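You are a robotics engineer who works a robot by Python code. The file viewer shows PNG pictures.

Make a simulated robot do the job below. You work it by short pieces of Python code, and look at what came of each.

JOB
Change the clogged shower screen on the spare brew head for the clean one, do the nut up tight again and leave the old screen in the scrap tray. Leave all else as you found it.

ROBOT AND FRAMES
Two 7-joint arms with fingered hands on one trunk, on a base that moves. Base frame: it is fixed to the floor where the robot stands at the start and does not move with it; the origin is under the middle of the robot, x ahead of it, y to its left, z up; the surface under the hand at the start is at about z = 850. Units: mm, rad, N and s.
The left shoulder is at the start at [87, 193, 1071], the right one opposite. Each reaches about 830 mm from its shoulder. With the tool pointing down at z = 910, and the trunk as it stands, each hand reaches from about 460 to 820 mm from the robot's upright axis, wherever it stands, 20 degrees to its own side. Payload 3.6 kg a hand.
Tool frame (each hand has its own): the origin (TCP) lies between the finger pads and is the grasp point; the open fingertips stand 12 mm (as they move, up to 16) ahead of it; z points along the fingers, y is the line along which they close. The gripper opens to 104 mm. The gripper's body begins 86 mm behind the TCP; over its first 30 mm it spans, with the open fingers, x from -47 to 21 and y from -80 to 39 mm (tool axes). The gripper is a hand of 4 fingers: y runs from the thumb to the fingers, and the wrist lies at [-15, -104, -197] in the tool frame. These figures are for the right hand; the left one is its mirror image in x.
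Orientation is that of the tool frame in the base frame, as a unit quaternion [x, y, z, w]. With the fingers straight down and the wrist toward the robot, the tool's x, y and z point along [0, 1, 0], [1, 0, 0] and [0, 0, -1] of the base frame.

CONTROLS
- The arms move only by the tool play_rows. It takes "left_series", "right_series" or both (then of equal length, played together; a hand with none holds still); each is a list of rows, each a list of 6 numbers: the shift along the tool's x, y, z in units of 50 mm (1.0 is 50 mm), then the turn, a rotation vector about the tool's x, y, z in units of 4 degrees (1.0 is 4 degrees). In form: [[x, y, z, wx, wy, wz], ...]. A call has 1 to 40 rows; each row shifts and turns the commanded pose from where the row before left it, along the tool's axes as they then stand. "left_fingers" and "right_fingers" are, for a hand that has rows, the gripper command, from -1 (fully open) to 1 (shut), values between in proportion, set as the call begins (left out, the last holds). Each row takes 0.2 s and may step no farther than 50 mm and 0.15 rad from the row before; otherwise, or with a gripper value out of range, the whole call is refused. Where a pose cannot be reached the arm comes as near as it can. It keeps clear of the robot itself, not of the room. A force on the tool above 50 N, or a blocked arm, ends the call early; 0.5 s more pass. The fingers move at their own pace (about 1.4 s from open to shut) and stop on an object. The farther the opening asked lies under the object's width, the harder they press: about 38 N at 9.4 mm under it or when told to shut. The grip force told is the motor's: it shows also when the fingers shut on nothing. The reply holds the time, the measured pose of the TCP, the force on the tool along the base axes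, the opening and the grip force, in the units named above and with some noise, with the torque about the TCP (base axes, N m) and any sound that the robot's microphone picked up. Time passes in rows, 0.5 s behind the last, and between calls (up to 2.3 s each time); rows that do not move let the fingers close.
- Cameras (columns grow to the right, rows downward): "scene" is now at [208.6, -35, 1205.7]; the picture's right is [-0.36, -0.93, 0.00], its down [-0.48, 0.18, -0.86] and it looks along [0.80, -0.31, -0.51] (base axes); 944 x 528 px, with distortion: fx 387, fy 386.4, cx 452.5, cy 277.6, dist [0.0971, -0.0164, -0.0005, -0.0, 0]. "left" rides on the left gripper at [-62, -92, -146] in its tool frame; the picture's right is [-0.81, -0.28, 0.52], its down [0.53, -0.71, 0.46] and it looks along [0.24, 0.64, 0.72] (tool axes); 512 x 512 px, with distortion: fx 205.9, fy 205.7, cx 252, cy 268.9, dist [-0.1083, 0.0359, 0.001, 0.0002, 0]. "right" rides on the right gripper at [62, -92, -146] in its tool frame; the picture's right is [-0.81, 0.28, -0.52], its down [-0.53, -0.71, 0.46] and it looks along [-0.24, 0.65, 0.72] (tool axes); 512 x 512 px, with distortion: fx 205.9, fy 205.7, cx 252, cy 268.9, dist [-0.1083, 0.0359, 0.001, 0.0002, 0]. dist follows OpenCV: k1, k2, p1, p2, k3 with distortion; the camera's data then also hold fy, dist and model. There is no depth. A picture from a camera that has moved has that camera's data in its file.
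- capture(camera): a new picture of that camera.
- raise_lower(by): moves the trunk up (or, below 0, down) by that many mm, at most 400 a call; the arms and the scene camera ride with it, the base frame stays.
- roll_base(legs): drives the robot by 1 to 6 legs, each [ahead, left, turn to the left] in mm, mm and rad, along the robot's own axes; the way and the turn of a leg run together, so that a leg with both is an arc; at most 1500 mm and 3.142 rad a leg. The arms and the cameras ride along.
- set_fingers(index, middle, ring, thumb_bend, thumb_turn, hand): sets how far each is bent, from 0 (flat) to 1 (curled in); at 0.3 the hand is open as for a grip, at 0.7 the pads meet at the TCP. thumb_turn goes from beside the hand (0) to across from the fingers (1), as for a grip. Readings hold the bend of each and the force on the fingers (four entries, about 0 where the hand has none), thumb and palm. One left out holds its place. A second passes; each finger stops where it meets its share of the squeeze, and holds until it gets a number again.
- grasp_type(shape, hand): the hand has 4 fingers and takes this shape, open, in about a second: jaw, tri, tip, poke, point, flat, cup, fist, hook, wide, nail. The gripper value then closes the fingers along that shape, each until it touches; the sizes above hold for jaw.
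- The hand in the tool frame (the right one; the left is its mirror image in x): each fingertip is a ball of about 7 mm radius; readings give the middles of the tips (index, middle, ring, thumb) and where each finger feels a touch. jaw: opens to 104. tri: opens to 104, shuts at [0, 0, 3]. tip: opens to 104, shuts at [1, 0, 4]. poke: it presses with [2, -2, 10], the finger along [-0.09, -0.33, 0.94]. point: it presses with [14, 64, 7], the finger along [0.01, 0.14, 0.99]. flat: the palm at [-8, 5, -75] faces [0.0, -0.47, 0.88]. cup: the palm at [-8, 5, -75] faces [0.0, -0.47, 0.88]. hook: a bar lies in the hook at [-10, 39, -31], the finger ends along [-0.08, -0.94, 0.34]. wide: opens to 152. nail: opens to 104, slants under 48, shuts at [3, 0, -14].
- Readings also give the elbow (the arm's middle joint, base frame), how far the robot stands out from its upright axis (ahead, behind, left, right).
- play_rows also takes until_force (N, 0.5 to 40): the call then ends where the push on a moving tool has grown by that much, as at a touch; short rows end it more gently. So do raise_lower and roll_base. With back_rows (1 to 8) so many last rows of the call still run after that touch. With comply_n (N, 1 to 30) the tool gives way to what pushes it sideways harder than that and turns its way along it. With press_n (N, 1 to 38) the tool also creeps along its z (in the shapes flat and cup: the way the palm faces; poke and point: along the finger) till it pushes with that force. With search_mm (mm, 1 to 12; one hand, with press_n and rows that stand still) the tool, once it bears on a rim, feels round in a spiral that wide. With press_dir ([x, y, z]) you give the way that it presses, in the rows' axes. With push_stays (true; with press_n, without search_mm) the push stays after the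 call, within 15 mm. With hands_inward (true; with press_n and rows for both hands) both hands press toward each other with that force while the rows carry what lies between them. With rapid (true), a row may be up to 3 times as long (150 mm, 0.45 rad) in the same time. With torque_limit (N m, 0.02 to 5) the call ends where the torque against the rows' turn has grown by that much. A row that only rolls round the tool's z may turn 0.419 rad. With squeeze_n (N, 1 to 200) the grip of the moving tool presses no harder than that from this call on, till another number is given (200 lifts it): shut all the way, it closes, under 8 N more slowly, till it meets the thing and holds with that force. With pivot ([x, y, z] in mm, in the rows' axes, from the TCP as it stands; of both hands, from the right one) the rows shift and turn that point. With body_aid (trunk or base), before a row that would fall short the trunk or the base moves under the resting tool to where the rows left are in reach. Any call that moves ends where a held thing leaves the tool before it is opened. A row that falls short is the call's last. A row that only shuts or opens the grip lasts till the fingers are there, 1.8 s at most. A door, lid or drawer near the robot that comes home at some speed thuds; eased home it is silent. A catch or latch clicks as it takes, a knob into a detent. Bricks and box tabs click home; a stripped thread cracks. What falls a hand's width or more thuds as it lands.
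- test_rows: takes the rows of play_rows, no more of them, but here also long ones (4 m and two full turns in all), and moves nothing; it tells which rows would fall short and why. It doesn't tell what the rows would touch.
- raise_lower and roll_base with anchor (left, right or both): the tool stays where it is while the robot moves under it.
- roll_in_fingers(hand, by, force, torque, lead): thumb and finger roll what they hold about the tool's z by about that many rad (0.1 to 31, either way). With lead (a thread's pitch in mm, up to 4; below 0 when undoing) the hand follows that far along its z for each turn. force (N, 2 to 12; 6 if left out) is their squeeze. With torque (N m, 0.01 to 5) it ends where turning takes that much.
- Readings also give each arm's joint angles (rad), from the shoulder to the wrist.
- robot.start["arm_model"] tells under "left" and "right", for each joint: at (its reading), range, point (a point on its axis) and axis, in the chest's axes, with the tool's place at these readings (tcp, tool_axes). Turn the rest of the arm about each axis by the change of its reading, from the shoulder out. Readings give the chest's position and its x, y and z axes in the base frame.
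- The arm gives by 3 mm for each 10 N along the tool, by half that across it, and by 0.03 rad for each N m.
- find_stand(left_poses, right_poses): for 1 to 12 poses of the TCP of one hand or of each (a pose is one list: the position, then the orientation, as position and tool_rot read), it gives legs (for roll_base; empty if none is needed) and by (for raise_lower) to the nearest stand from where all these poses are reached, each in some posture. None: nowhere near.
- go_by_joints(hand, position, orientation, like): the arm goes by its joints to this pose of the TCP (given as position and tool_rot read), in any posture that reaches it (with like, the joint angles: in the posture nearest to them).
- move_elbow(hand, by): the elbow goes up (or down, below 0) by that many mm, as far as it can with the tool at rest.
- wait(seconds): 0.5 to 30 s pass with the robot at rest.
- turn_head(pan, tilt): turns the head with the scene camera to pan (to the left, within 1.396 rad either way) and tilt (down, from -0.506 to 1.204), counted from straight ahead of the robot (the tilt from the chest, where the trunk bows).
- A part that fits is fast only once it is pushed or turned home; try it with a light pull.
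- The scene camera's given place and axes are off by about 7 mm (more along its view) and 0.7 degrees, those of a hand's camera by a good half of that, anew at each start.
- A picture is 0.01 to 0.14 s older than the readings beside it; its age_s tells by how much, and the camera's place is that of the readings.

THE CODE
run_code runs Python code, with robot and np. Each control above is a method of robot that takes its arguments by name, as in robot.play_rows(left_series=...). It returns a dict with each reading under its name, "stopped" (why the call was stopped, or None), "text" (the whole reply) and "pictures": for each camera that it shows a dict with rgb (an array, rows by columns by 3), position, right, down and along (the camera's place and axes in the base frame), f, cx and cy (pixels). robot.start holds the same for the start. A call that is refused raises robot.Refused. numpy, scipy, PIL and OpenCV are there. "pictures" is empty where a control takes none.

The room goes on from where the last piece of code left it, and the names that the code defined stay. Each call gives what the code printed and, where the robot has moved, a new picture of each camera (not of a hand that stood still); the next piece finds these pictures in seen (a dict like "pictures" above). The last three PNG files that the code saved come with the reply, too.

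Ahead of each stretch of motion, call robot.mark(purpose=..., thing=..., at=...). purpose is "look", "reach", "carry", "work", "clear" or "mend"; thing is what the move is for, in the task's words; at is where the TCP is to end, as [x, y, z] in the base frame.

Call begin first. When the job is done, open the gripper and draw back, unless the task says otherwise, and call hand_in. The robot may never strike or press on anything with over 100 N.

Request:
begin()

```text
The code runs in /workdir/runs/start0.
clock: 0.0
left_position: [546.0, 203.9, 1095.3]
left_tool_rot: [0.707, 0.707, 0.0, 0.0]
left_contact_force: [-0.2, 0.3, 0.1]
left_wrist_torque: [0.0, 0.05, 0.01]
left_width: 103.6
left_grasp_force: 0.0
left_shape: jaw
left_bend: [0.3, 0.3, 0.3, 0.3, 0.97]
left_finger forces: [0.0, 0.0, 0.1, 0.0, 0.0, 0.0]
left_fingertips: [[-6.5, 57.6, 2.7], [11.0, 58.5, 3.7], [28.0, 60.7, 0.3], [0.2, -59.2, 2.5]]
left_joint angles: [2.101, 0.703, -0.682, 1.801, 1.098, -2.011, 0.749]
left_elbow: [335.8, 380.6, 1076.5]
right_position: [509.5, -287.5, 1042.3]
right_tool_rot: [0.708, 0.706, 0.0, 0.0]
right_contact_force: [1.2, 0.1, 0.0]
right_wrist_torque: [-0.01, 0.0, 0.0]
right_width: 103.6
right_grasp_force: 0.1
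right_shape: jaw
right_bend: [0.3, 0.3, 0.3, 0.3, 0.97]
right_finger forces: [0.0, 0.1, 0.0, 0.0, 0.1, 0.0]
right_fingertips: [[6.5, 58.3, 2.7], [-10.9, 59.1, 4.3], [-28.4, 59.6, 0.4], [-0.5, -58.8, 1.1]]
right_joint angles: [1.845, 1.031, -0.539, 1.986, -1.932, 1.857, -2.482]
right_elbow: [260.1, -453.0, 1038.6]
trunk travel left (down, up): [-300.0, 236.0]
robot x, y, heading: [-2.1, -1.4, -0.003]
stands out: [621.0, 284.0, 459.0, 531.0]
chest position: [69.7, -0.0, 1081.8]
chest axes: [[0.8266, 0.0, -0.5628], [0.0, 1.0, 0.0], [0.5628, 0.0, 0.8266]]
head pan, tilt: [-0.37, 0.538]
at 0 s; pictures: scene, right, left
```

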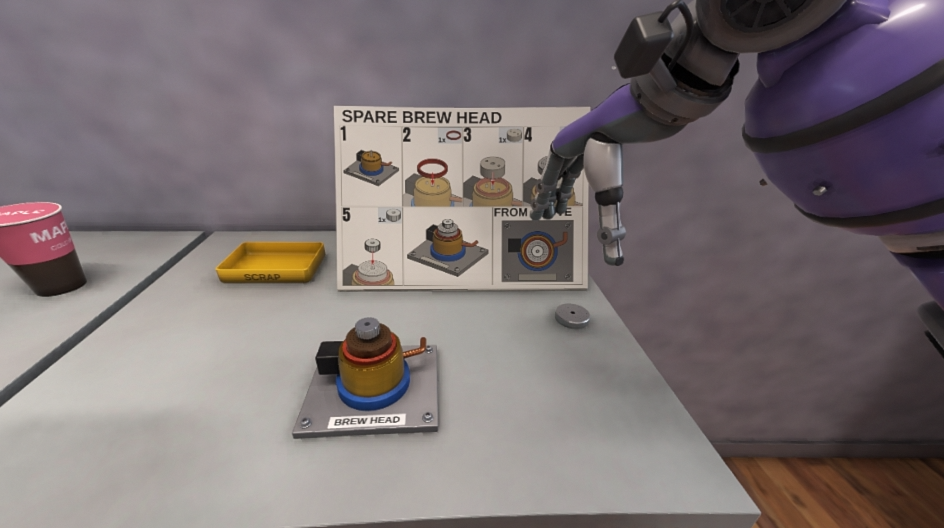

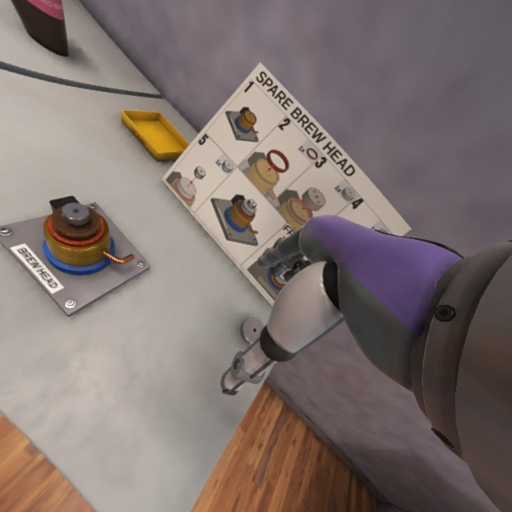

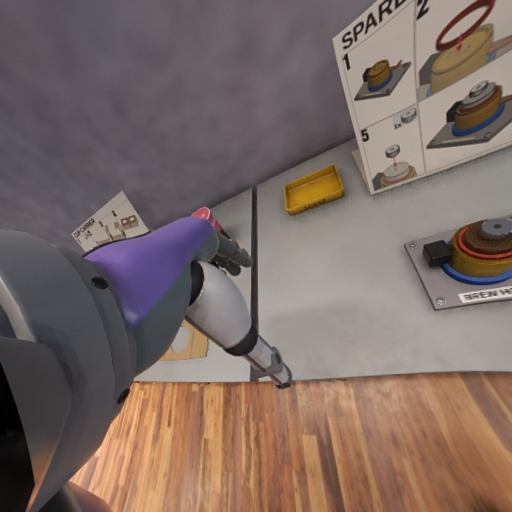

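```python
import numpy as np, cv2
from PIL import Image
print(robot.start.keys())
P=robot.start['pictures']
for k,v in P.items():
    print(k,{a:(b if a!='rgb' else b.shape) for a,b in v.items()})
def crop(pic,box,s,name):
    im=Image.fromarray(pic['rgb']).crop(box)
    im=im.resize((int(im.width*s),int(im.height*s)),Image.BICUBIC); im.save(name)
crop(P['scene'],(325,95,605,300),4.5,'a.png')
crop(P['scene'],(280,295,460,445),6,'b.png')
crop(P['right'],(150,50,420,350),4,'c.png')
print(robot.start['arm_model'])
```

```text
dict_keys(['stopped', 'text', 'clock', 'left_position', 'left_tool_rot', 'left_contact_force', 'left_wrist_torque', 'left_width', 'left_grasp_force', 'left_shape', 'left_bend', 'left_finger forces', 'left_fingertips', 'left_joint angles', 'left_elbow', 'right_position', 'right_tool_rot', 'right_contact_force', 'right_wrist_torque', 'right_width', 'right_grasp_force', 'right_shape', 'right_bend', 'right_finger forces', 'right_fingertips', 'right_joint angles', 'right_elbow', 'trunk travel left (down, up)', 'robot x, y, heading', 'stands out', 'chest position', 'chest axes', 'head pan, tilt', 'pictures', 'arm_model'])
scene {'position': array([ 208.6,  -35. , 1205.7]), 'right': array([-0.3608, -0.9326,  0.    ]), 'down': array([-0.4772,  0.1846, -0.8592]), 'along': array([ 0.8013, -0.31  , -0.5116]), 'f': 387.0, 'cx': 452.5, 'cy': 277.6, 'fy': 386.4, 'dist': array([ 0.0971, -0.0164, -0.0005, -0.    ,  0.    ]), 'model': 'radial', 'age_s': 0.028, 'rgb': (528, 944, 3)}
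right {'position': array([ 417.7, -226.5, 1188.5]), 'right': array([ 0.2756, -0.8094,  0.5185]), 'down': array([-0.713 , -0.5339, -0.4545]), 'along': array([ 0.6448, -0.2444, -0.7243]), 'f': 205.9, 'cx': 252.0, 'cy': 268.9, 'fy': 205.7, 'dist': array([-0.1083,  0.0359,  0.001 ,  0.0002,  0.    ]), 'model': 'radial', 'age_s': 0.028, 'rgb': (512, 512, 3)}
left {'position': array([ 453.2,  139.1, 1241.1]), 'right': array([-0.2751, -0.8102, -0.5175]), 'down': array([-0.7131,  0.533 , -0.4554]), 'along': array([ 0.6449,  0.2438, -0.7244]), 'f': 205.9, 'cx': 252.0, 'cy': 268.9, 'fy': 205.7, 'dist': array([-0.1083,  0.0359,  0.001 ,  0.0002,  0.    ]), 'model': 'radial', 'age_s': 0.017, 'rgb': (512, 512, 3)}
{'left': {'at': [2.10138, 0.70337, -0.68312, 1.80153, 1.09764, -2.0101, 0.74944], 'range': [[-1.15192, 2.96706], [-0.40143, 2.56563], [-2.56563, 2.56563], [0.03491, 2.51327], [-2.86234, 2.86234], [-2.00713, 2.00713], [-3.00197, 3.00197]], 'point': [[20.0, 124.6, 0.0], [20.0, 192.6, 0.0], [81.6, 253.2, 36.1], [224.1, 380.4, 145.9], [225.0, 338.7, 233.2], [187.8, 217.9, 382.8], [239.9, 217.9, 365.1]], 'axis': [[0.0, -1.0, 0.0], [-0.506, 0.0, 0.8625], [-0.6578, -0.6468, -0.3859], [0.7521, -0.5915, -0.2906], [0.1896, 0.6166, -0.7641], [-0.219, -0.732, -0.6451], [-0.9469, -0.0001, 0.3215]], 'slides': [False, False, False, False, False, False, False], 'tcp': [385.2, 203.0, 278.5], 'tool_axes': [[0.0, 1.0, 0.0], [0.8266, 0.0, 0.5628], [0.5628, 0.0, -0.8266]]}, 'right': {'at': [1.84464, 1.03114, -0.53861, 1.98706, -1.93138, 1.85773, -2.48186], 'range': [[-1.15192, 2.96706], [-0.40143, 2.56563], [-2.56563, 2.56563], [0.03491, 2.51327], [-2.86234, 2.86234], [-2.00713, 2.00713], [-3.00197, 3.00197]], 'point': [[20.0, -124.6, 0.0], [20.0, -192.6, 0.0], [66.3, -272.9, 13.0], [180.0, -452.6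, 70.9], [193.1, -418.2, 160.3], [188.2, -303.0, 318.6], [240.3, -303.0, 301.0]], 'axis': [[0.0, -1.0, 0.0], [0.2704, 0.0, -0.9627], [0.4948, -0.8578, 0.139], [-0.8477, -0.4411, 0.2947], [-0.0249, 0.5879, 0.8085], [-0.1968, 0.7901, -0.5806], [0.9471, 0.0, -0.321]], 'slides': [False, False, False, False, False, False, False], 'tcp': [385.6, -288.0, 214.5], 'tool_axes': [[-0.0001, 1.0, -0.0001], [0.8264, 0.0001, 0.5632], [0.5632, -0.0001, -0.8264]]}}
at 0 s; pictures: a.png, b.png, c.png
```

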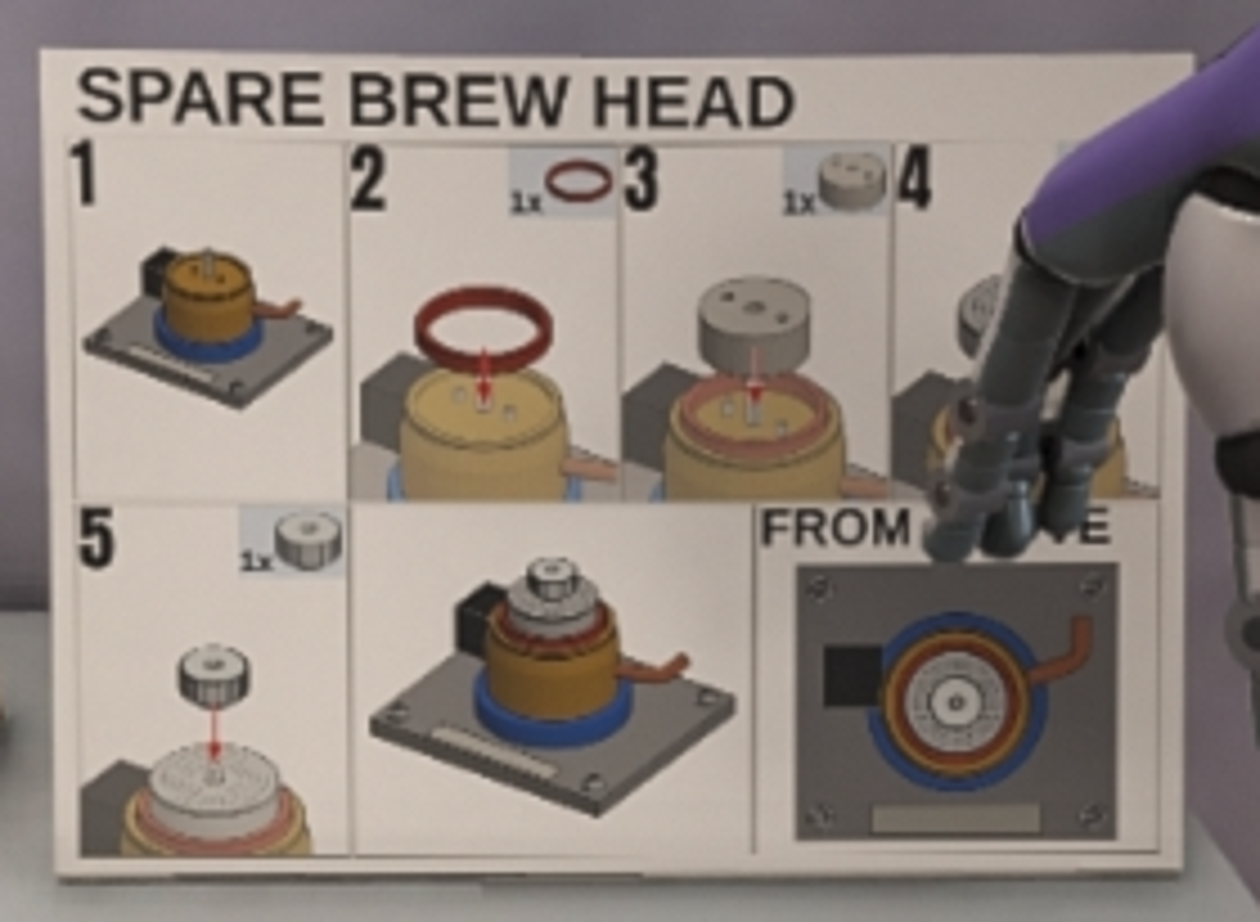

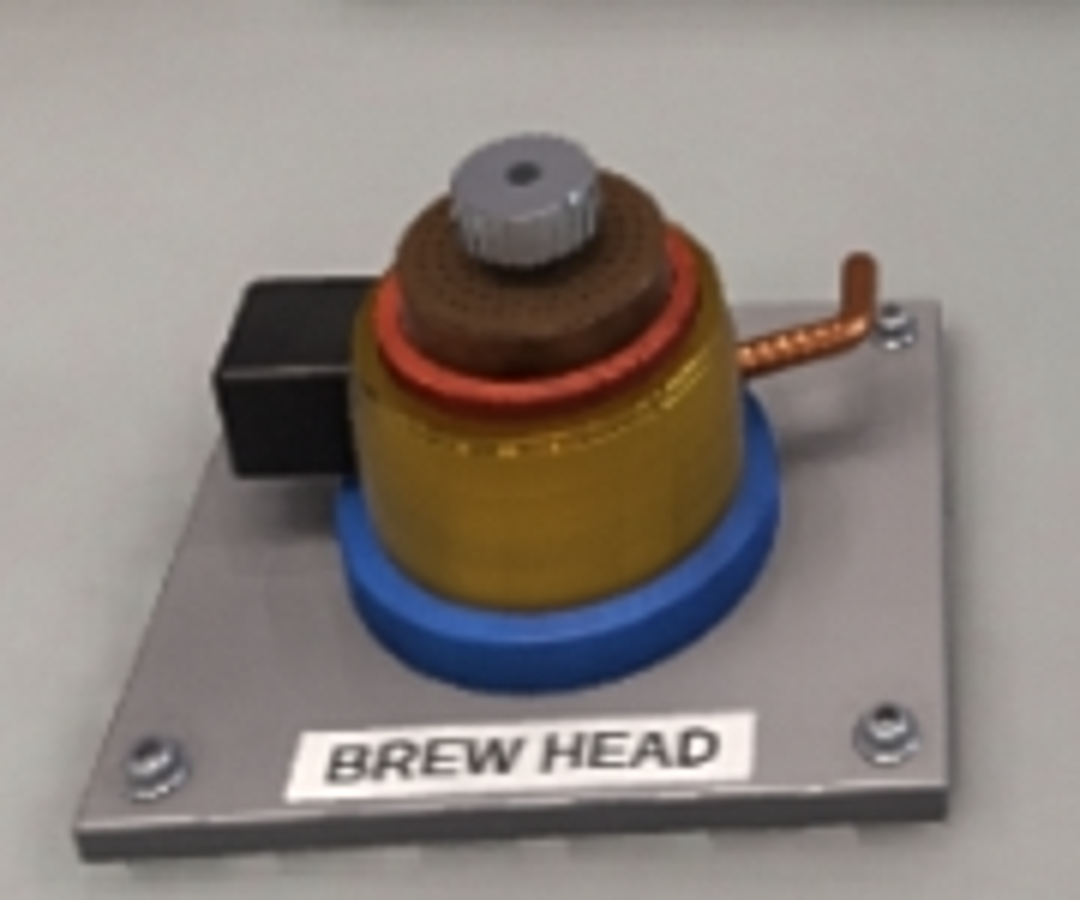

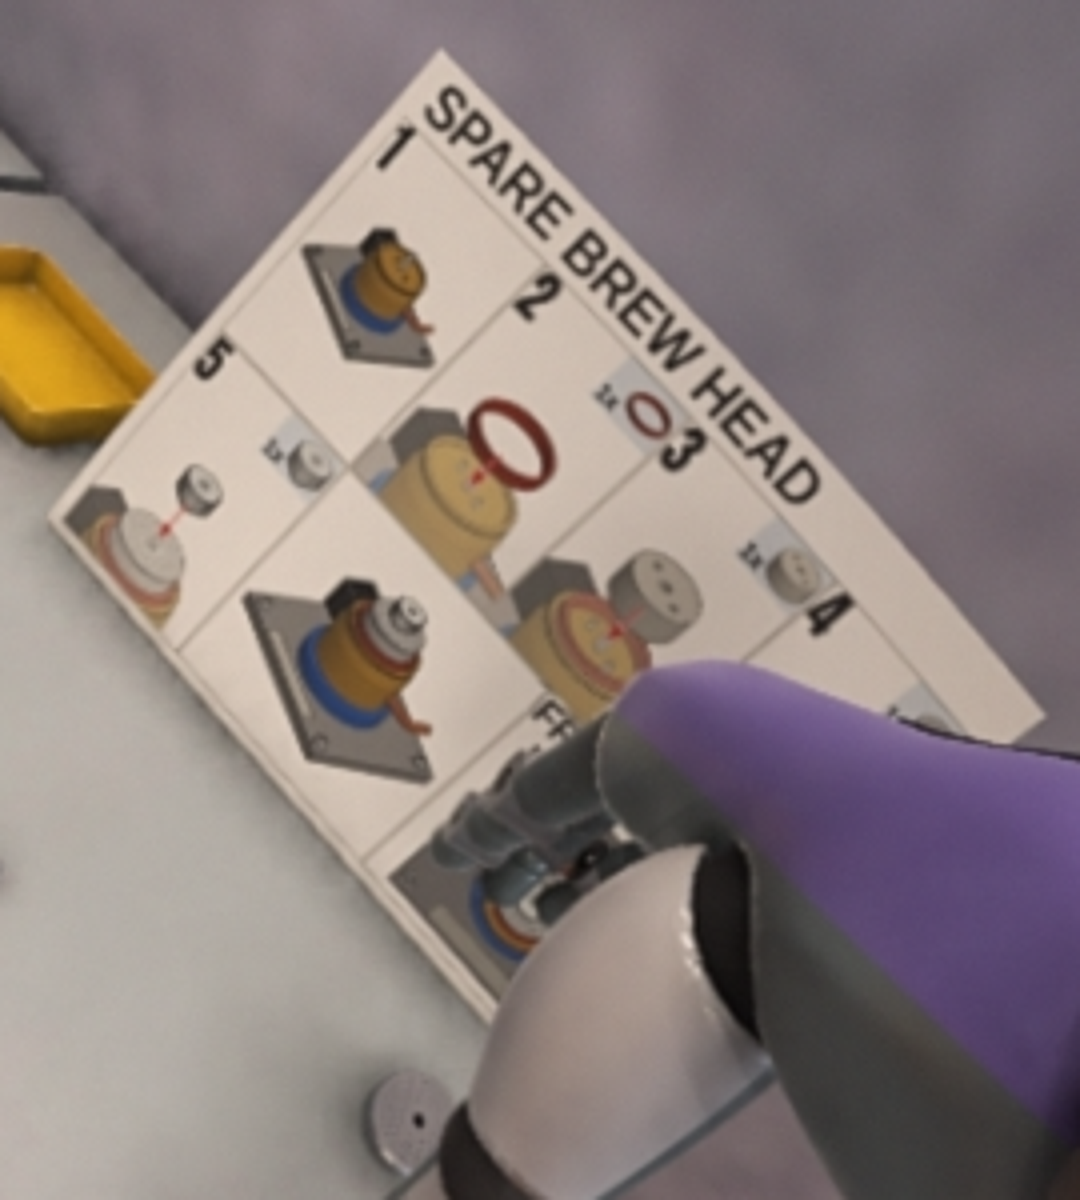

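```python
from scipy.spatial.transform import Rotation as Rot
from scipy.optimize import least_squares
def K(p): return np.array([[p['f'],0,p['cx']],[0,p['fy'],p['cy']],[0,0,1.]])
def Rc(p):
    M=np.array([p['right'],p['down'],p['along']],float)
    u,s,vt=np.linalg.svd(M); return u@vt
def ray(p,u,v):
    n=cv2.undistortPointsIter(np.array([[[u,v]]],float),K(p),np.array(p['dist'],float),None,None,(3,100,1e-10))[0,0]
    d=Rc(p).T@np.array([n[0],n[1],1.]); return np.array(p['position'],float),d/np.linalg.norm(d)
def proj(p,X):
    X=np.atleast_2d(X).astype(float)
    Xc=(X-np.array(p['position']))@Rc(p).T
    return cv2.projectPoints(Xc,np.zeros(3),np.zeros(3),K(p),np.array(p['dist'],float))[0][:,0]
def onz(p,u,v,z):
    o,d=ray(p,u,v); return o+d*(z-o[2])/d[2]
def tri(obs):
    A=np.zeros((3,3));b=np.zeros(3);rs=[]
    for p,u,v in obs:
        o,d=ray(p,u,v);M=np.eye(3)-np.outer(d,d);A+=M;b+=M@o;rs.append((o,M))
    X=np.linalg.solve(A,b); return X,[np.linalg.norm(M@(X-o)) for o,M in rs]
from PIL import ImageDraw
def zoom(pic,box,s,name,pts=None,grid=10,curves=None):
    im=Image.fromarray(pic['rgb']).crop(box)
    im=im.resize((int(im.width*s),int(im.height*s)),Image.BICUBIC)
    d=ImageDraw.Draw(im)
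    f=lambda u,v:((u-box[0]+.5)*s,(v-box[1]+.5)*s)
    if grid:
        for u in range((box[0]//grid+1)*grid,box[2],grid):
            x,_=f(u,0); d.line([(x,0),(x,8)],fill=(0,255,0)); d.text((x+2,8),str(u),fill=(0,255,0))
        for v in range((box[1]//grid+1)*grid,box[3],grid):
            _,y=f(0,v); d.line([(0,y),(8,y)],fill=(0,255,0)); d.text((10,y-4),str(v),fill=(0,255,0))
    if pts is not None:
        for u,v in pts:
            x,y=f(u,v); d.line([(x-5,y),(x+5,y)],fill=(0,255,255)); d.line([(x,y-5),(x,y+5)],fill=(0,255,255))
    if curves is not None:
        for c in curves:
            for u,v in c:
                x,y=f(u,v); d.ellipse([x-1,y-1,x+1,y+1],fill=(0,255,0))
    im.save(name); return im
zoom(P['right'],(0,180,160,320),7,'a.png')
zoom(P['left'],(392,190,512,320),8,'b.png')
zoom(P['scene'],(540,290,610,340),14,'c.png')
```

```text
at 0 s; pictures: a.png, b.png, c.png
```

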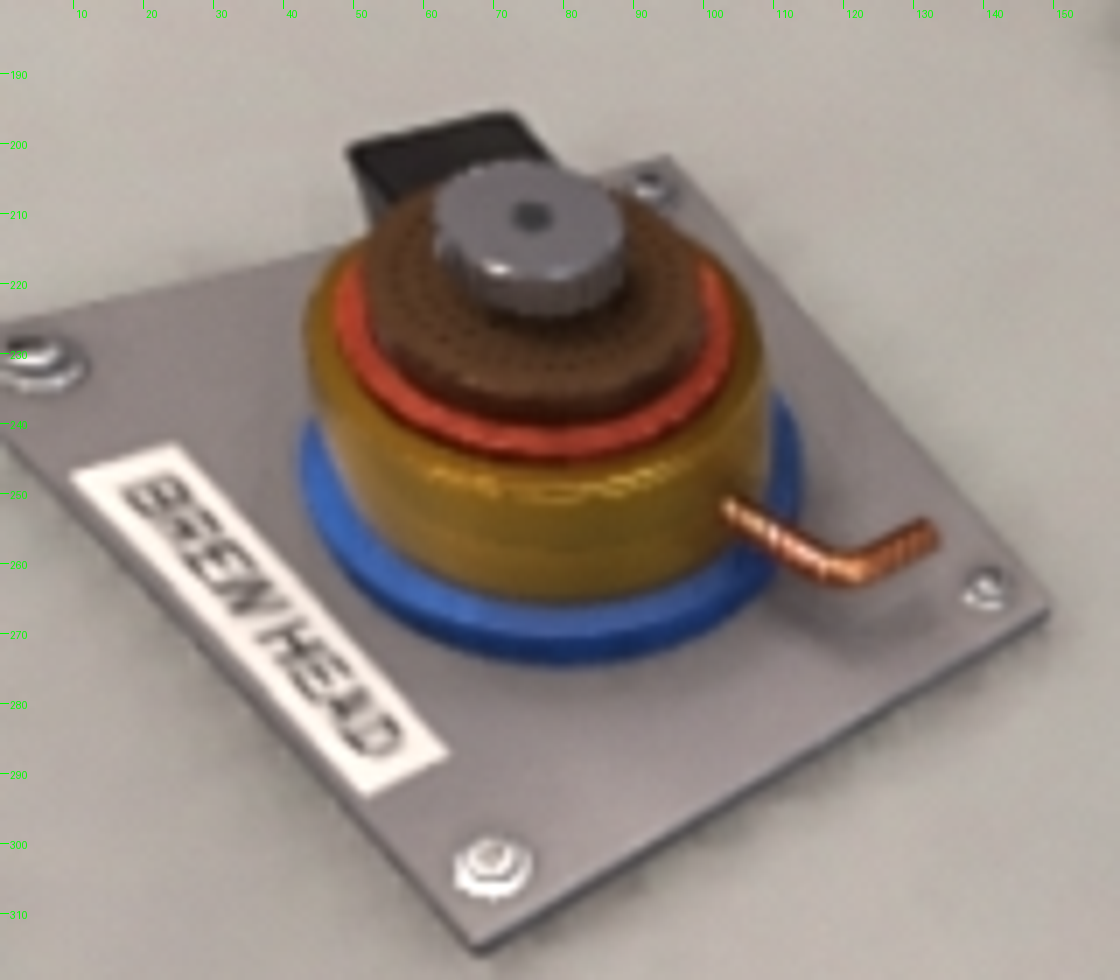

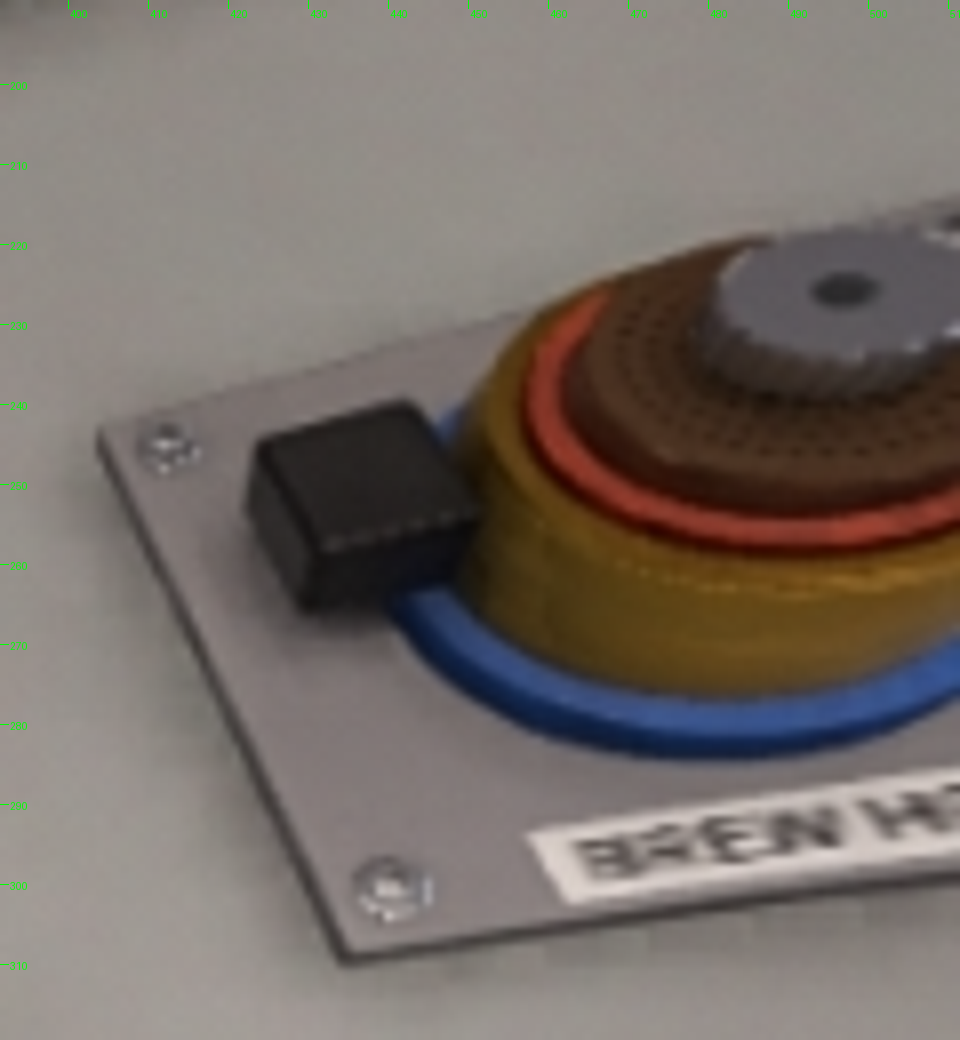

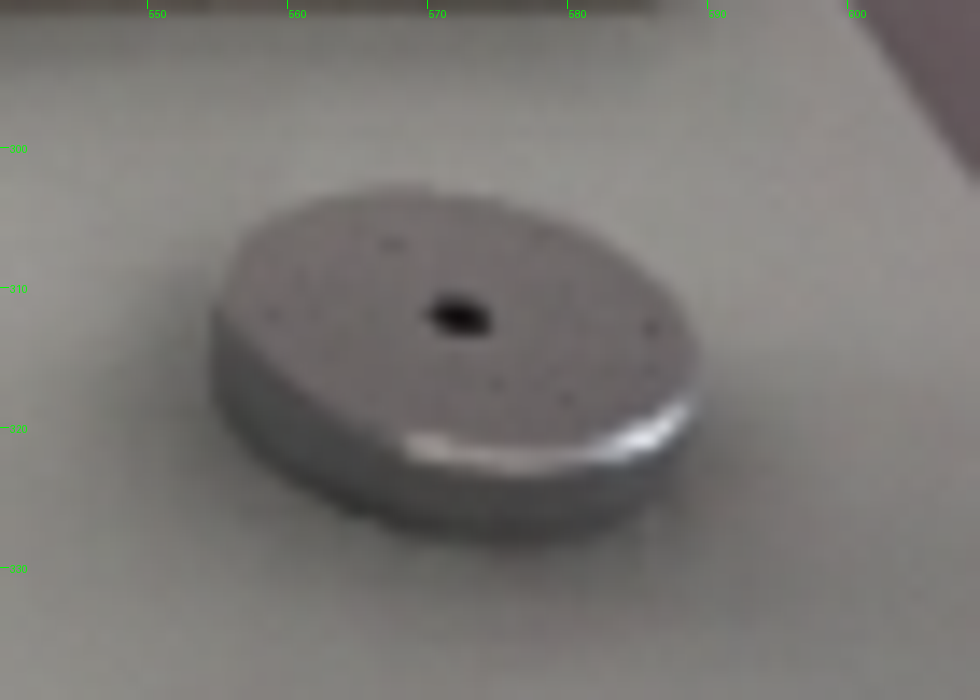

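```python
S,Rr,L=P['scene'],P['right'],P['left']
def uz(box,s,x,y): return (box[0]+x/s-.5,box[1]+y/s-.5)
sb=lambda x,y:uz((280,295),6,x,y); rb=lambda x,y:uz((0,180),7,x,y); lb=lambda x,y:uz((392,190),8,x,y)
pts={'nut':[(S,*sb(523,173)),(Rr,*rb(532,216)),(L,*lb(845,290))],
'FR corner':[(S,*sb(947,790)),(Rr,*rb(478,945))],
'FL corner':[(S,*sb(78,828)),(L,*lb(345,957))],
'BR corner':[(S,*sb(940,302)),(Rr,*rb(1048,605))],
'BL corner':[(Rr,*rb(665,156)),(L,*lb(98,430))],
'boltFL':[(S,*sb(150,752)),(Rr,*rb(28,350)),(L,*lb(388,885))],
'boltFR':[(S,*sb(887,718)),(Rr,*rb(490,855))],
'clean':[(S,*uz((540,290),14,460,317)),(Rr,*uz((150,50),4,419,1120))]}
for k,o in pts.items():
    X,e=tri(o); print(k,X.round(1),np.round(e,1))
    if len(o)==3:
        for i,j in((0,1),(0,2),(1,2)): print('   ',i,j,*[np.round(a,1) for a in tri([o[i],o[j]])])
zoom(S,(205,230,340,295),8,'a.png')
zoom(L,(275,155,355,225),12,'b.png')
zoom(Rr,(110,100,200,170),12,'c.png')
```

```text
nut [557.4 -72.2 945.6] [2.3 1.6 1.1]
    0 1 [559.7 -71.1 943.2] [1.6 1.6]
    0 2 [555.5 -70.2 948.7] [0.8 0.8]
    1 2 [557.2 -73.8 945. ] [0. 0.]
FR corner [ 472.  -122.   854.8] [2.6 2.6]
FL corner [519.9  19.6 860.5] [1.6 1.6]
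BR corner [ 595.  -163.5  854.6] [3.2 3.2]
BL corner [641.2 -24.9 858.4] [0.3 0.3]
boltFL [526.7   6.1 863.7] [2.4 2.  1.8]
    0 1 [527.2   7.6 861.6] [1.9 1.9]
    0 2 [526.4   7.  866.3] [1.7 1.7]
    1 2 [526.6   4.6 863.3] [1.3 1.3]
boltFR [ 484.9 -114.8  862.2] [2.2 2.2]
clean [ 589.9 -382.5  857.4] [4.9 4.9]
at 0 s; pictures: a.png, b.png, c.png
```

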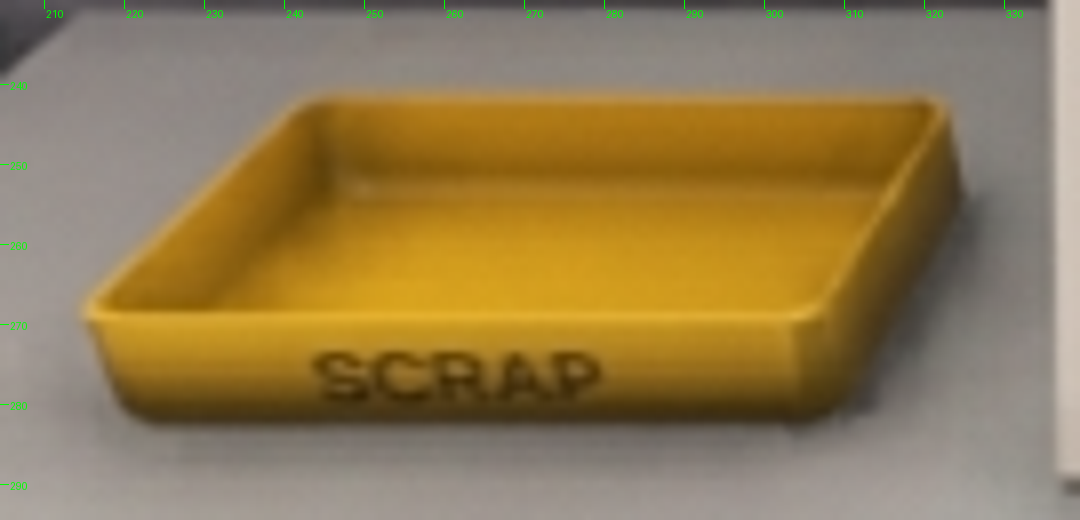

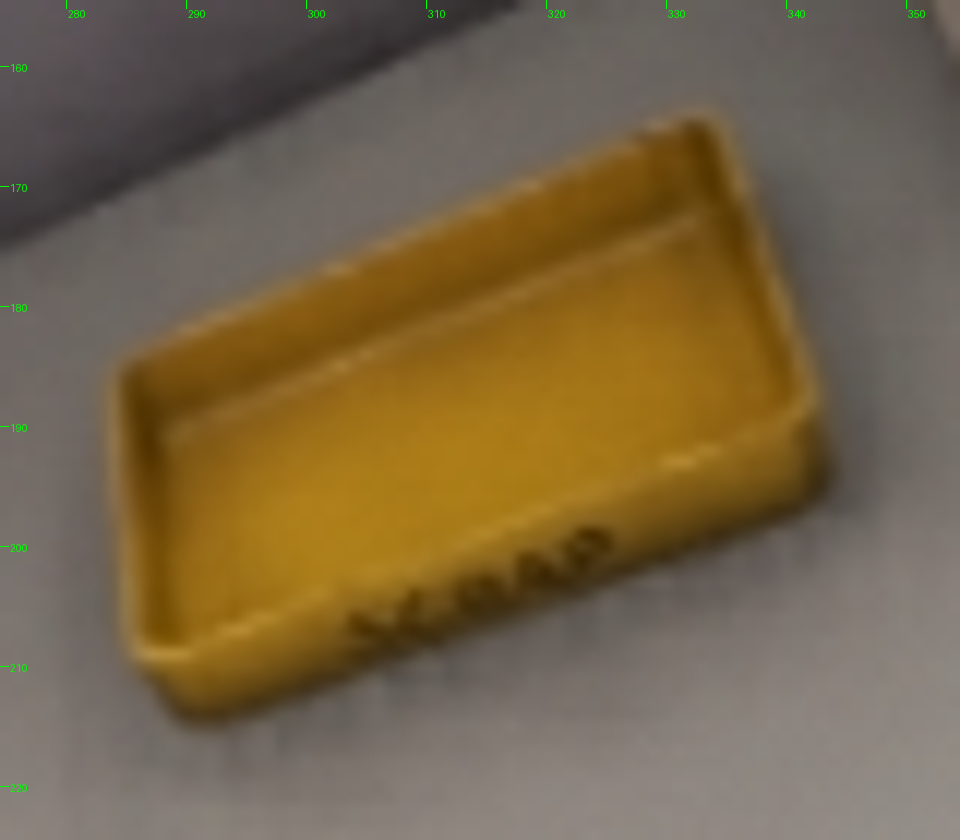

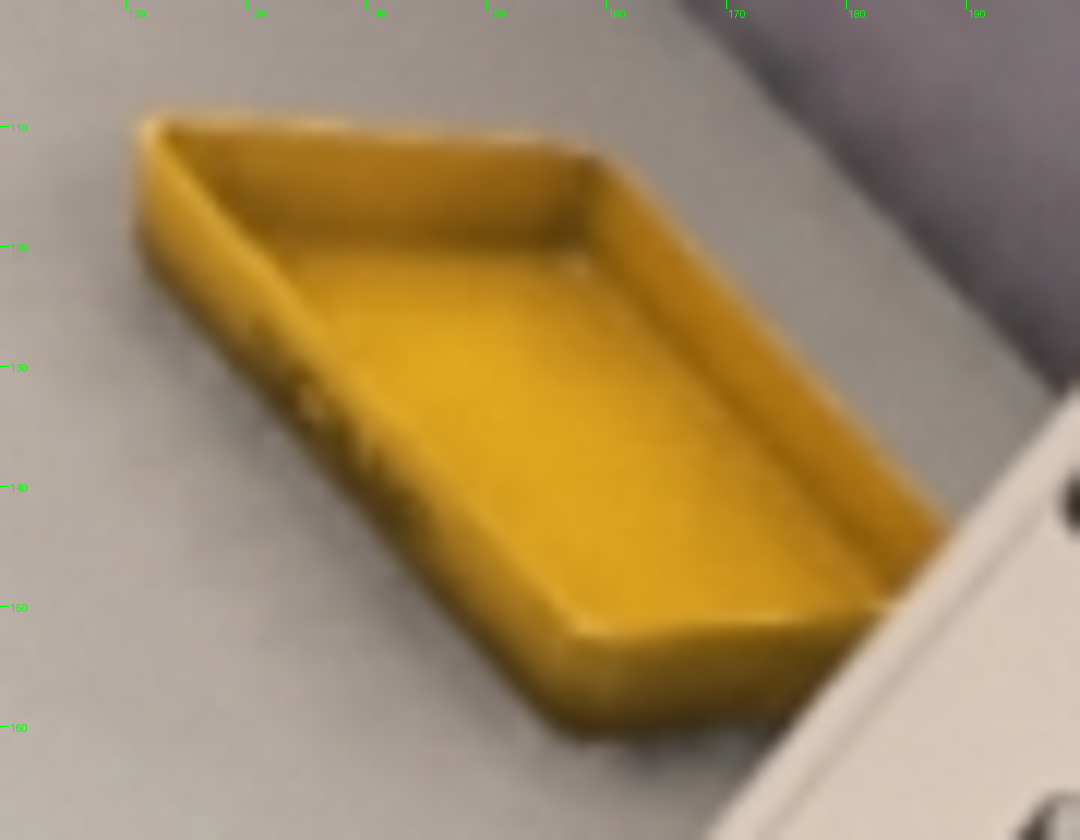

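```python
ts=lambda x,y:uz((205,230),8,x,y); tl=lambda x,y:uz((275,155),12,x,y); tr=lambda x,y:uz((110,100),12,x,y)
pts.update({'tFL':[(S,*ts(88,312)),(L,*tl(135,655)),(Rr,*tr(145,125))],
'tFR':[(S,*ts(815,315)),(L,*tl(815,405)),(Rr,*tr(585,632))],
'tBL':[(S,*ts(315,98)),(L,*tl(118,365)),(Rr,*tr(595,152))],
'tBR':[(S,*ts(945,100)),(L,*tl(710,112))],
'cardTL':[(S,*uz((325,95),4.5,40,48)),(Rr,*uz((150,50),4,442,48)),(L,333,39)],
'cardTR':[(S,*uz((325,95),4.5,1193,54)),(Rr,*uz((150,50),4,1046,716))],
'cardBL':[(S,*uz((325,95),4.5,57,875)),(Rr,*uz((150,50),4,48,514)),(L,371,194)],
})
for k,o in pts.items():
    X,e=tri(o); print(k,X.round(1),np.round(e,1))
for uv in [(760,514),(600,290),(400,524),(590,290),(338,292),(200,231)]:
    print(uv,onz(S,*uv,850).round(0))
def circ(c,r,n=60):
    a=np.linspace(0,2*np.pi,n,endpoint=False); return np.c_[c[0]+r*np.cos(a),c[1]+r*np.sin(a),np.full(n,c[2])]
c=tri([pts['nut'][0],pts['nut'][2]])[0]
c=onz(S,*sb(523,173),946)
zoom(S,(320,305,420,385),11,'a.png',curves=[proj(S,circ(c+[0,0,dz],r)) for dz,r in ((0,13),(-14,13),(-14,24),(-22,24),(-26,29))])
c2=onz(S,*uz((540,290),14,460,317),860)
print(c,c2)
zoom(S,(540,290,610,340),14,'b.png',curves=[proj(S,circ(c2+[0,0,dz],r)) for dz,r in ((0,24),(-10,24))])
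```

```text
nut [557.4 -72.2 945.6] [2.3 1.6 1.1]
FR corner [ 472.  -122.   854.8] [2.6 2.6]
FL corner [519.9  19.6 860.5] [1.6 1.6]
BR corner [ 595.  -163.5  854.6] [3.2 3.2]
BL corner [641.2 -24.9 858.4] [0.3 0.3]
boltFL [526.7   6.1 863.7] [2.4 2.  1.8]
boltFR [ 484.9 -114.8  862.2] [2.2 2.2]
clean [ 589.9 -382.5  857.4] [4.9 4.9]
tFL [888.2 116.9 878. ] [6.6 3.5 3.5]
tFR [832.  -18.2 879.9] [5.4 2.6 3.2]
tBL [980.6  79.3 879.7] [7.8 3.9 4.2]
tBR [908.6 -48.4 892.4] [1.4 1.4]
cardTL [ 925.6 -112.8 1114.4] [7.2 5.4 5.5]
cardTR [ 959.4 -644.7 1082.8] [4.3 4.3]
cardBL [789.2 -59.3 857. ] [5.5 3.5 3. ]
(760, 514) [ 301. -353.  850.]
(600, 290) [ 638. -467.  850.]
(400, 524) [398. -60. 850.]
(590, 290) [ 644. -452.  850.]
(338, 292) [791. -54. 850.]
(200, 231) [1144.  185.  850.]
[558.12958513 -70.02532767 946.        ] [ 589.95110547 -375.98792994  860.        ]
at 0 s; pictures: a.png, b.png
```

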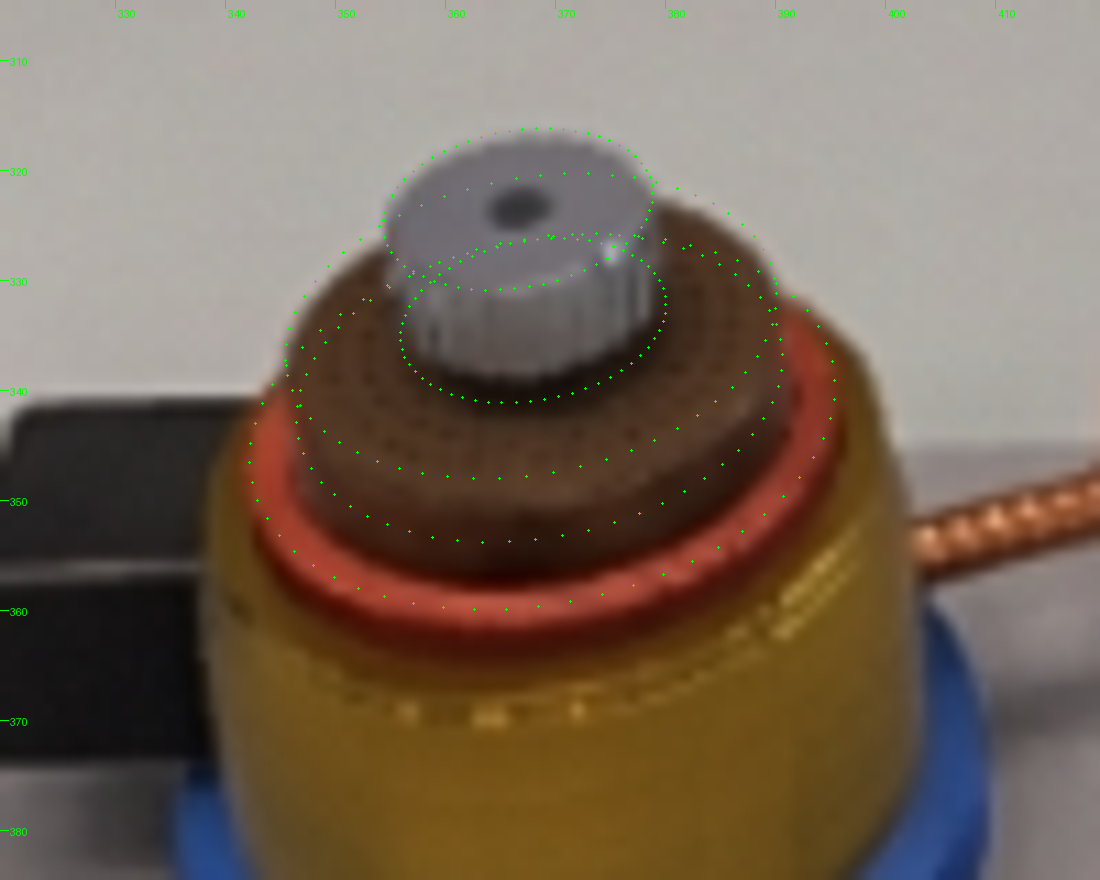

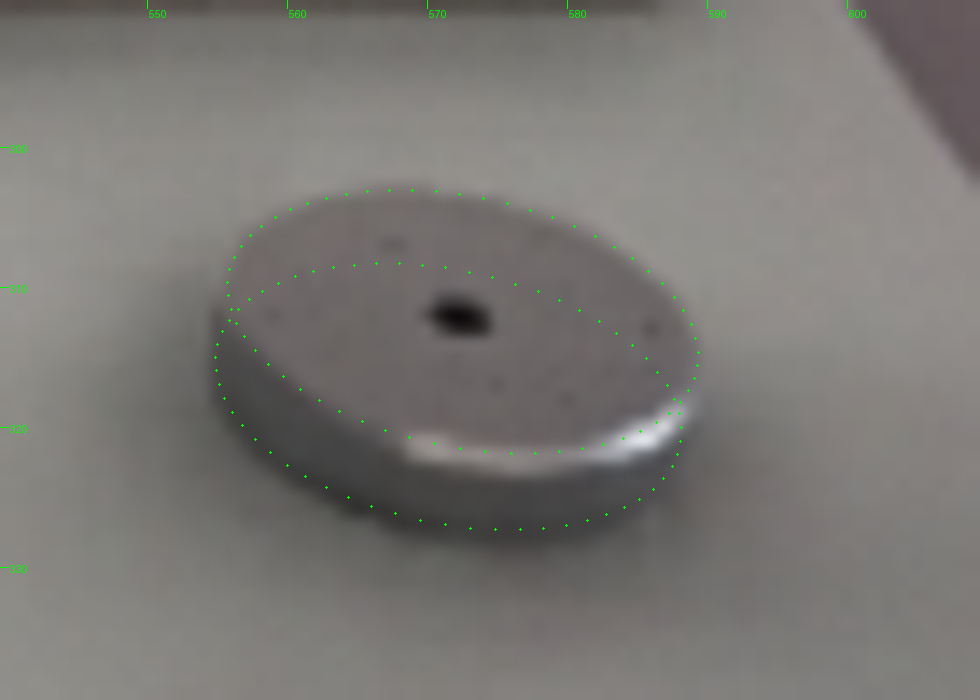

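```python
import inspect
R0=np.array([[0,1,0],[1,0,0],[0,0,-1.]]).T
def RY(yaw,lean=0):
    # yaw about base z (deg); lean: fingers tilt forward (deg)
    return Rot.from_euler('z',yaw,degrees=True).as_matrix()@Rot.from_euler('y',-lean,degrees=True).as_matrix()@R0
def Q(M): return Rot.from_matrix(M).as_quat().tolist()
def pose(r,h): return np.array(r[h+'_position'],float),Rot.from_quat(r[h+'_tool_rot']).as_matrix()
def rows_from(poses):
    out=[]
    for (p0,M0),(p1,M1) in zip(poses[:-1],poses[1:]):
        out.append([*(M0.T@(p1-p0)/50),*(Rot.from_matrix(M0.T@M1).as_rotvec()/np.radians(4))])
    return [[float(x) for x in r] for r in out]
def seg(a,b,step=35,astep=0.12,n=None):
    (p0,M0),(p1,M1)=a,b; p0=np.array(p0,float);p1=np.array(p1,float)
    rv=Rot.from_matrix(M0.T@M1).as_rotvec()
    if n is None: n=max(1,int(np.ceil(max(np.linalg.norm(p1-p0)/step,np.linalg.norm(rv)/astep))))
    return [(p0+(p1-p0)*t,M0@Rot.from_rotvec(rv*t).as_matrix()) for t in np.arange(1,n+1)/n]
last=robot.start
def tst(h,targets,r=None):
    ps=[pose(r or last,h)]
    for t in targets: ps+=seg(ps[-1],t,45,0.14)
    o=robot.test_rows(**{h+'_series':rows_from(ps)}); return o['text']
for yaw in (-30,-50,-70):
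    print('L nut',yaw,tst('left',[([557,-72,1010],RY(yaw)),([557,-72,945],RY(yaw))]))
for yaw,lean in ((15,0),(15,15),(15,30),(0,20)):
    print('R tray',yaw,lean,tst('right',[([557,-72,990],RY(30)),([890,35,900],RY(yaw,lean))]))
print(robot.find_stand(right_poses=[[890,35,875,*Q(RY(15))],[557,-72,930,*Q(RY(30))],[590,-378,860,*Q(RY(0))]],left_poses=[[557,-72,945,*Q(RY(-50))]])['text'])
print(robot.find_stand(right_poses=[[890,35,875,*Q(RY(15))]])['text'])
print(robot.find_stand(left_poses=[[890,35,875,*Q(RY(-15))]])['text'])
```

```text
L nut -30 every row is in reach
left fingertips at the last pose, as now bent (base frame): [[603.0, -107.0, 942.0], [613.0, -93.0, 941.0], [622.0, -79.0, 945.0], [505.0, -43.0, 943.0]]
L nut -50 every row is in reach
left fingertips at the last pose, as now bent (base frame): [[589.0, -121.0, 942.0], [603.0, -111.0, 941.0], [616.0, -101.0, 945.0], [518.0, -28.0, 943.0]]
L nut -70 every row is in reach
left fingertips at the last pose, as now bent (base frame): [[570.0, -130.0, 942.0], [587.0, -125.0, 941.0], [603.0, -120.0, 945.0], [536.0, -18.0, 943.0]]
R tray 15 0 right hand would fall short: row 12, 13, 14, 15 (row 12: joint 7 at its end (1 is at the shoulder); short by 22.0 mm and 0.017 rad; no clear posture reaches the last pose from here; it does with the base 200.0 mm ahead and 0.0 to the left; with body_aid the robot looks for a place from which the rows are in reach)
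right fingertips at the last pose, as now bent (base frame): [[944.0, 57.0, 897.0], [949.0, 40.0, 896.0], [953.0, 24.0, 900.0], [832.0, 20.0, 898.0]]
R tray 15 15 right hand would fall short: row 13, 14, 15 (row 13: joint 7 at its end (1 is at the shoulder); short by 19.0 mm and 0.017 rad; no clear posture reaches the last pose from here; it does with the base 200.0 mm ahead and 0.0 to the left; with body_aid the robot looks for a place from which the rows are in reach)
right fingertips at the last pose, as now bent (base frame): [[942.0, 56.0, 912.0], [948.0, 40.0, 912.0], [951.0, 23.0, 915.0], [835.0, 21.0, 883.0]]
R tray 15 30 right hand would fall short: row 14, 15 (row 14: joint 7 at its end (1 is at the shoulder); short by 15.0 mm and 0.017 rad; no clear posture reaches the last pose from here; it does with the base 100.0 mm ahead and 0.0 to the left; with body_aid the robot looks for a place from which the rows are in reach)
right fingertips at the last pose, as now bent (base frame): [[937.0, 55.0, 926.0], [943.0, 39.0, 926.0], [946.0, 22.0, 930.0], [841.0, 23.0, 869.0]]
R tray 0 20 right hand would fall short: row 14, 15 (row 14: the arm is stretched; short by 40.0 mm and 0.07 rad; no clear posture reaches the last pose from here; it does with the base 100.0 mm ahead and 0.0 to the left and the trunk moved by -150.0; with body_aid the robot looks for a place from which the rows are in reach)
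right fingertips at the last pose, as now bent (base frame): [[945.0, 42.0, 917.0], [946.0, 25.0, 917.0], [945.0, 8.0, 920.0], [834.0, 36.0, 878.0]]
legs: [[225.0, 225.0, 0.0]]
by: 0.0
legs: [[225.0, 150.0, 0.0]]
by: 0.0
legs: [[225.0, 0.0, 0.0]]
by: -100.0
at 0 s; pictures: scene
```

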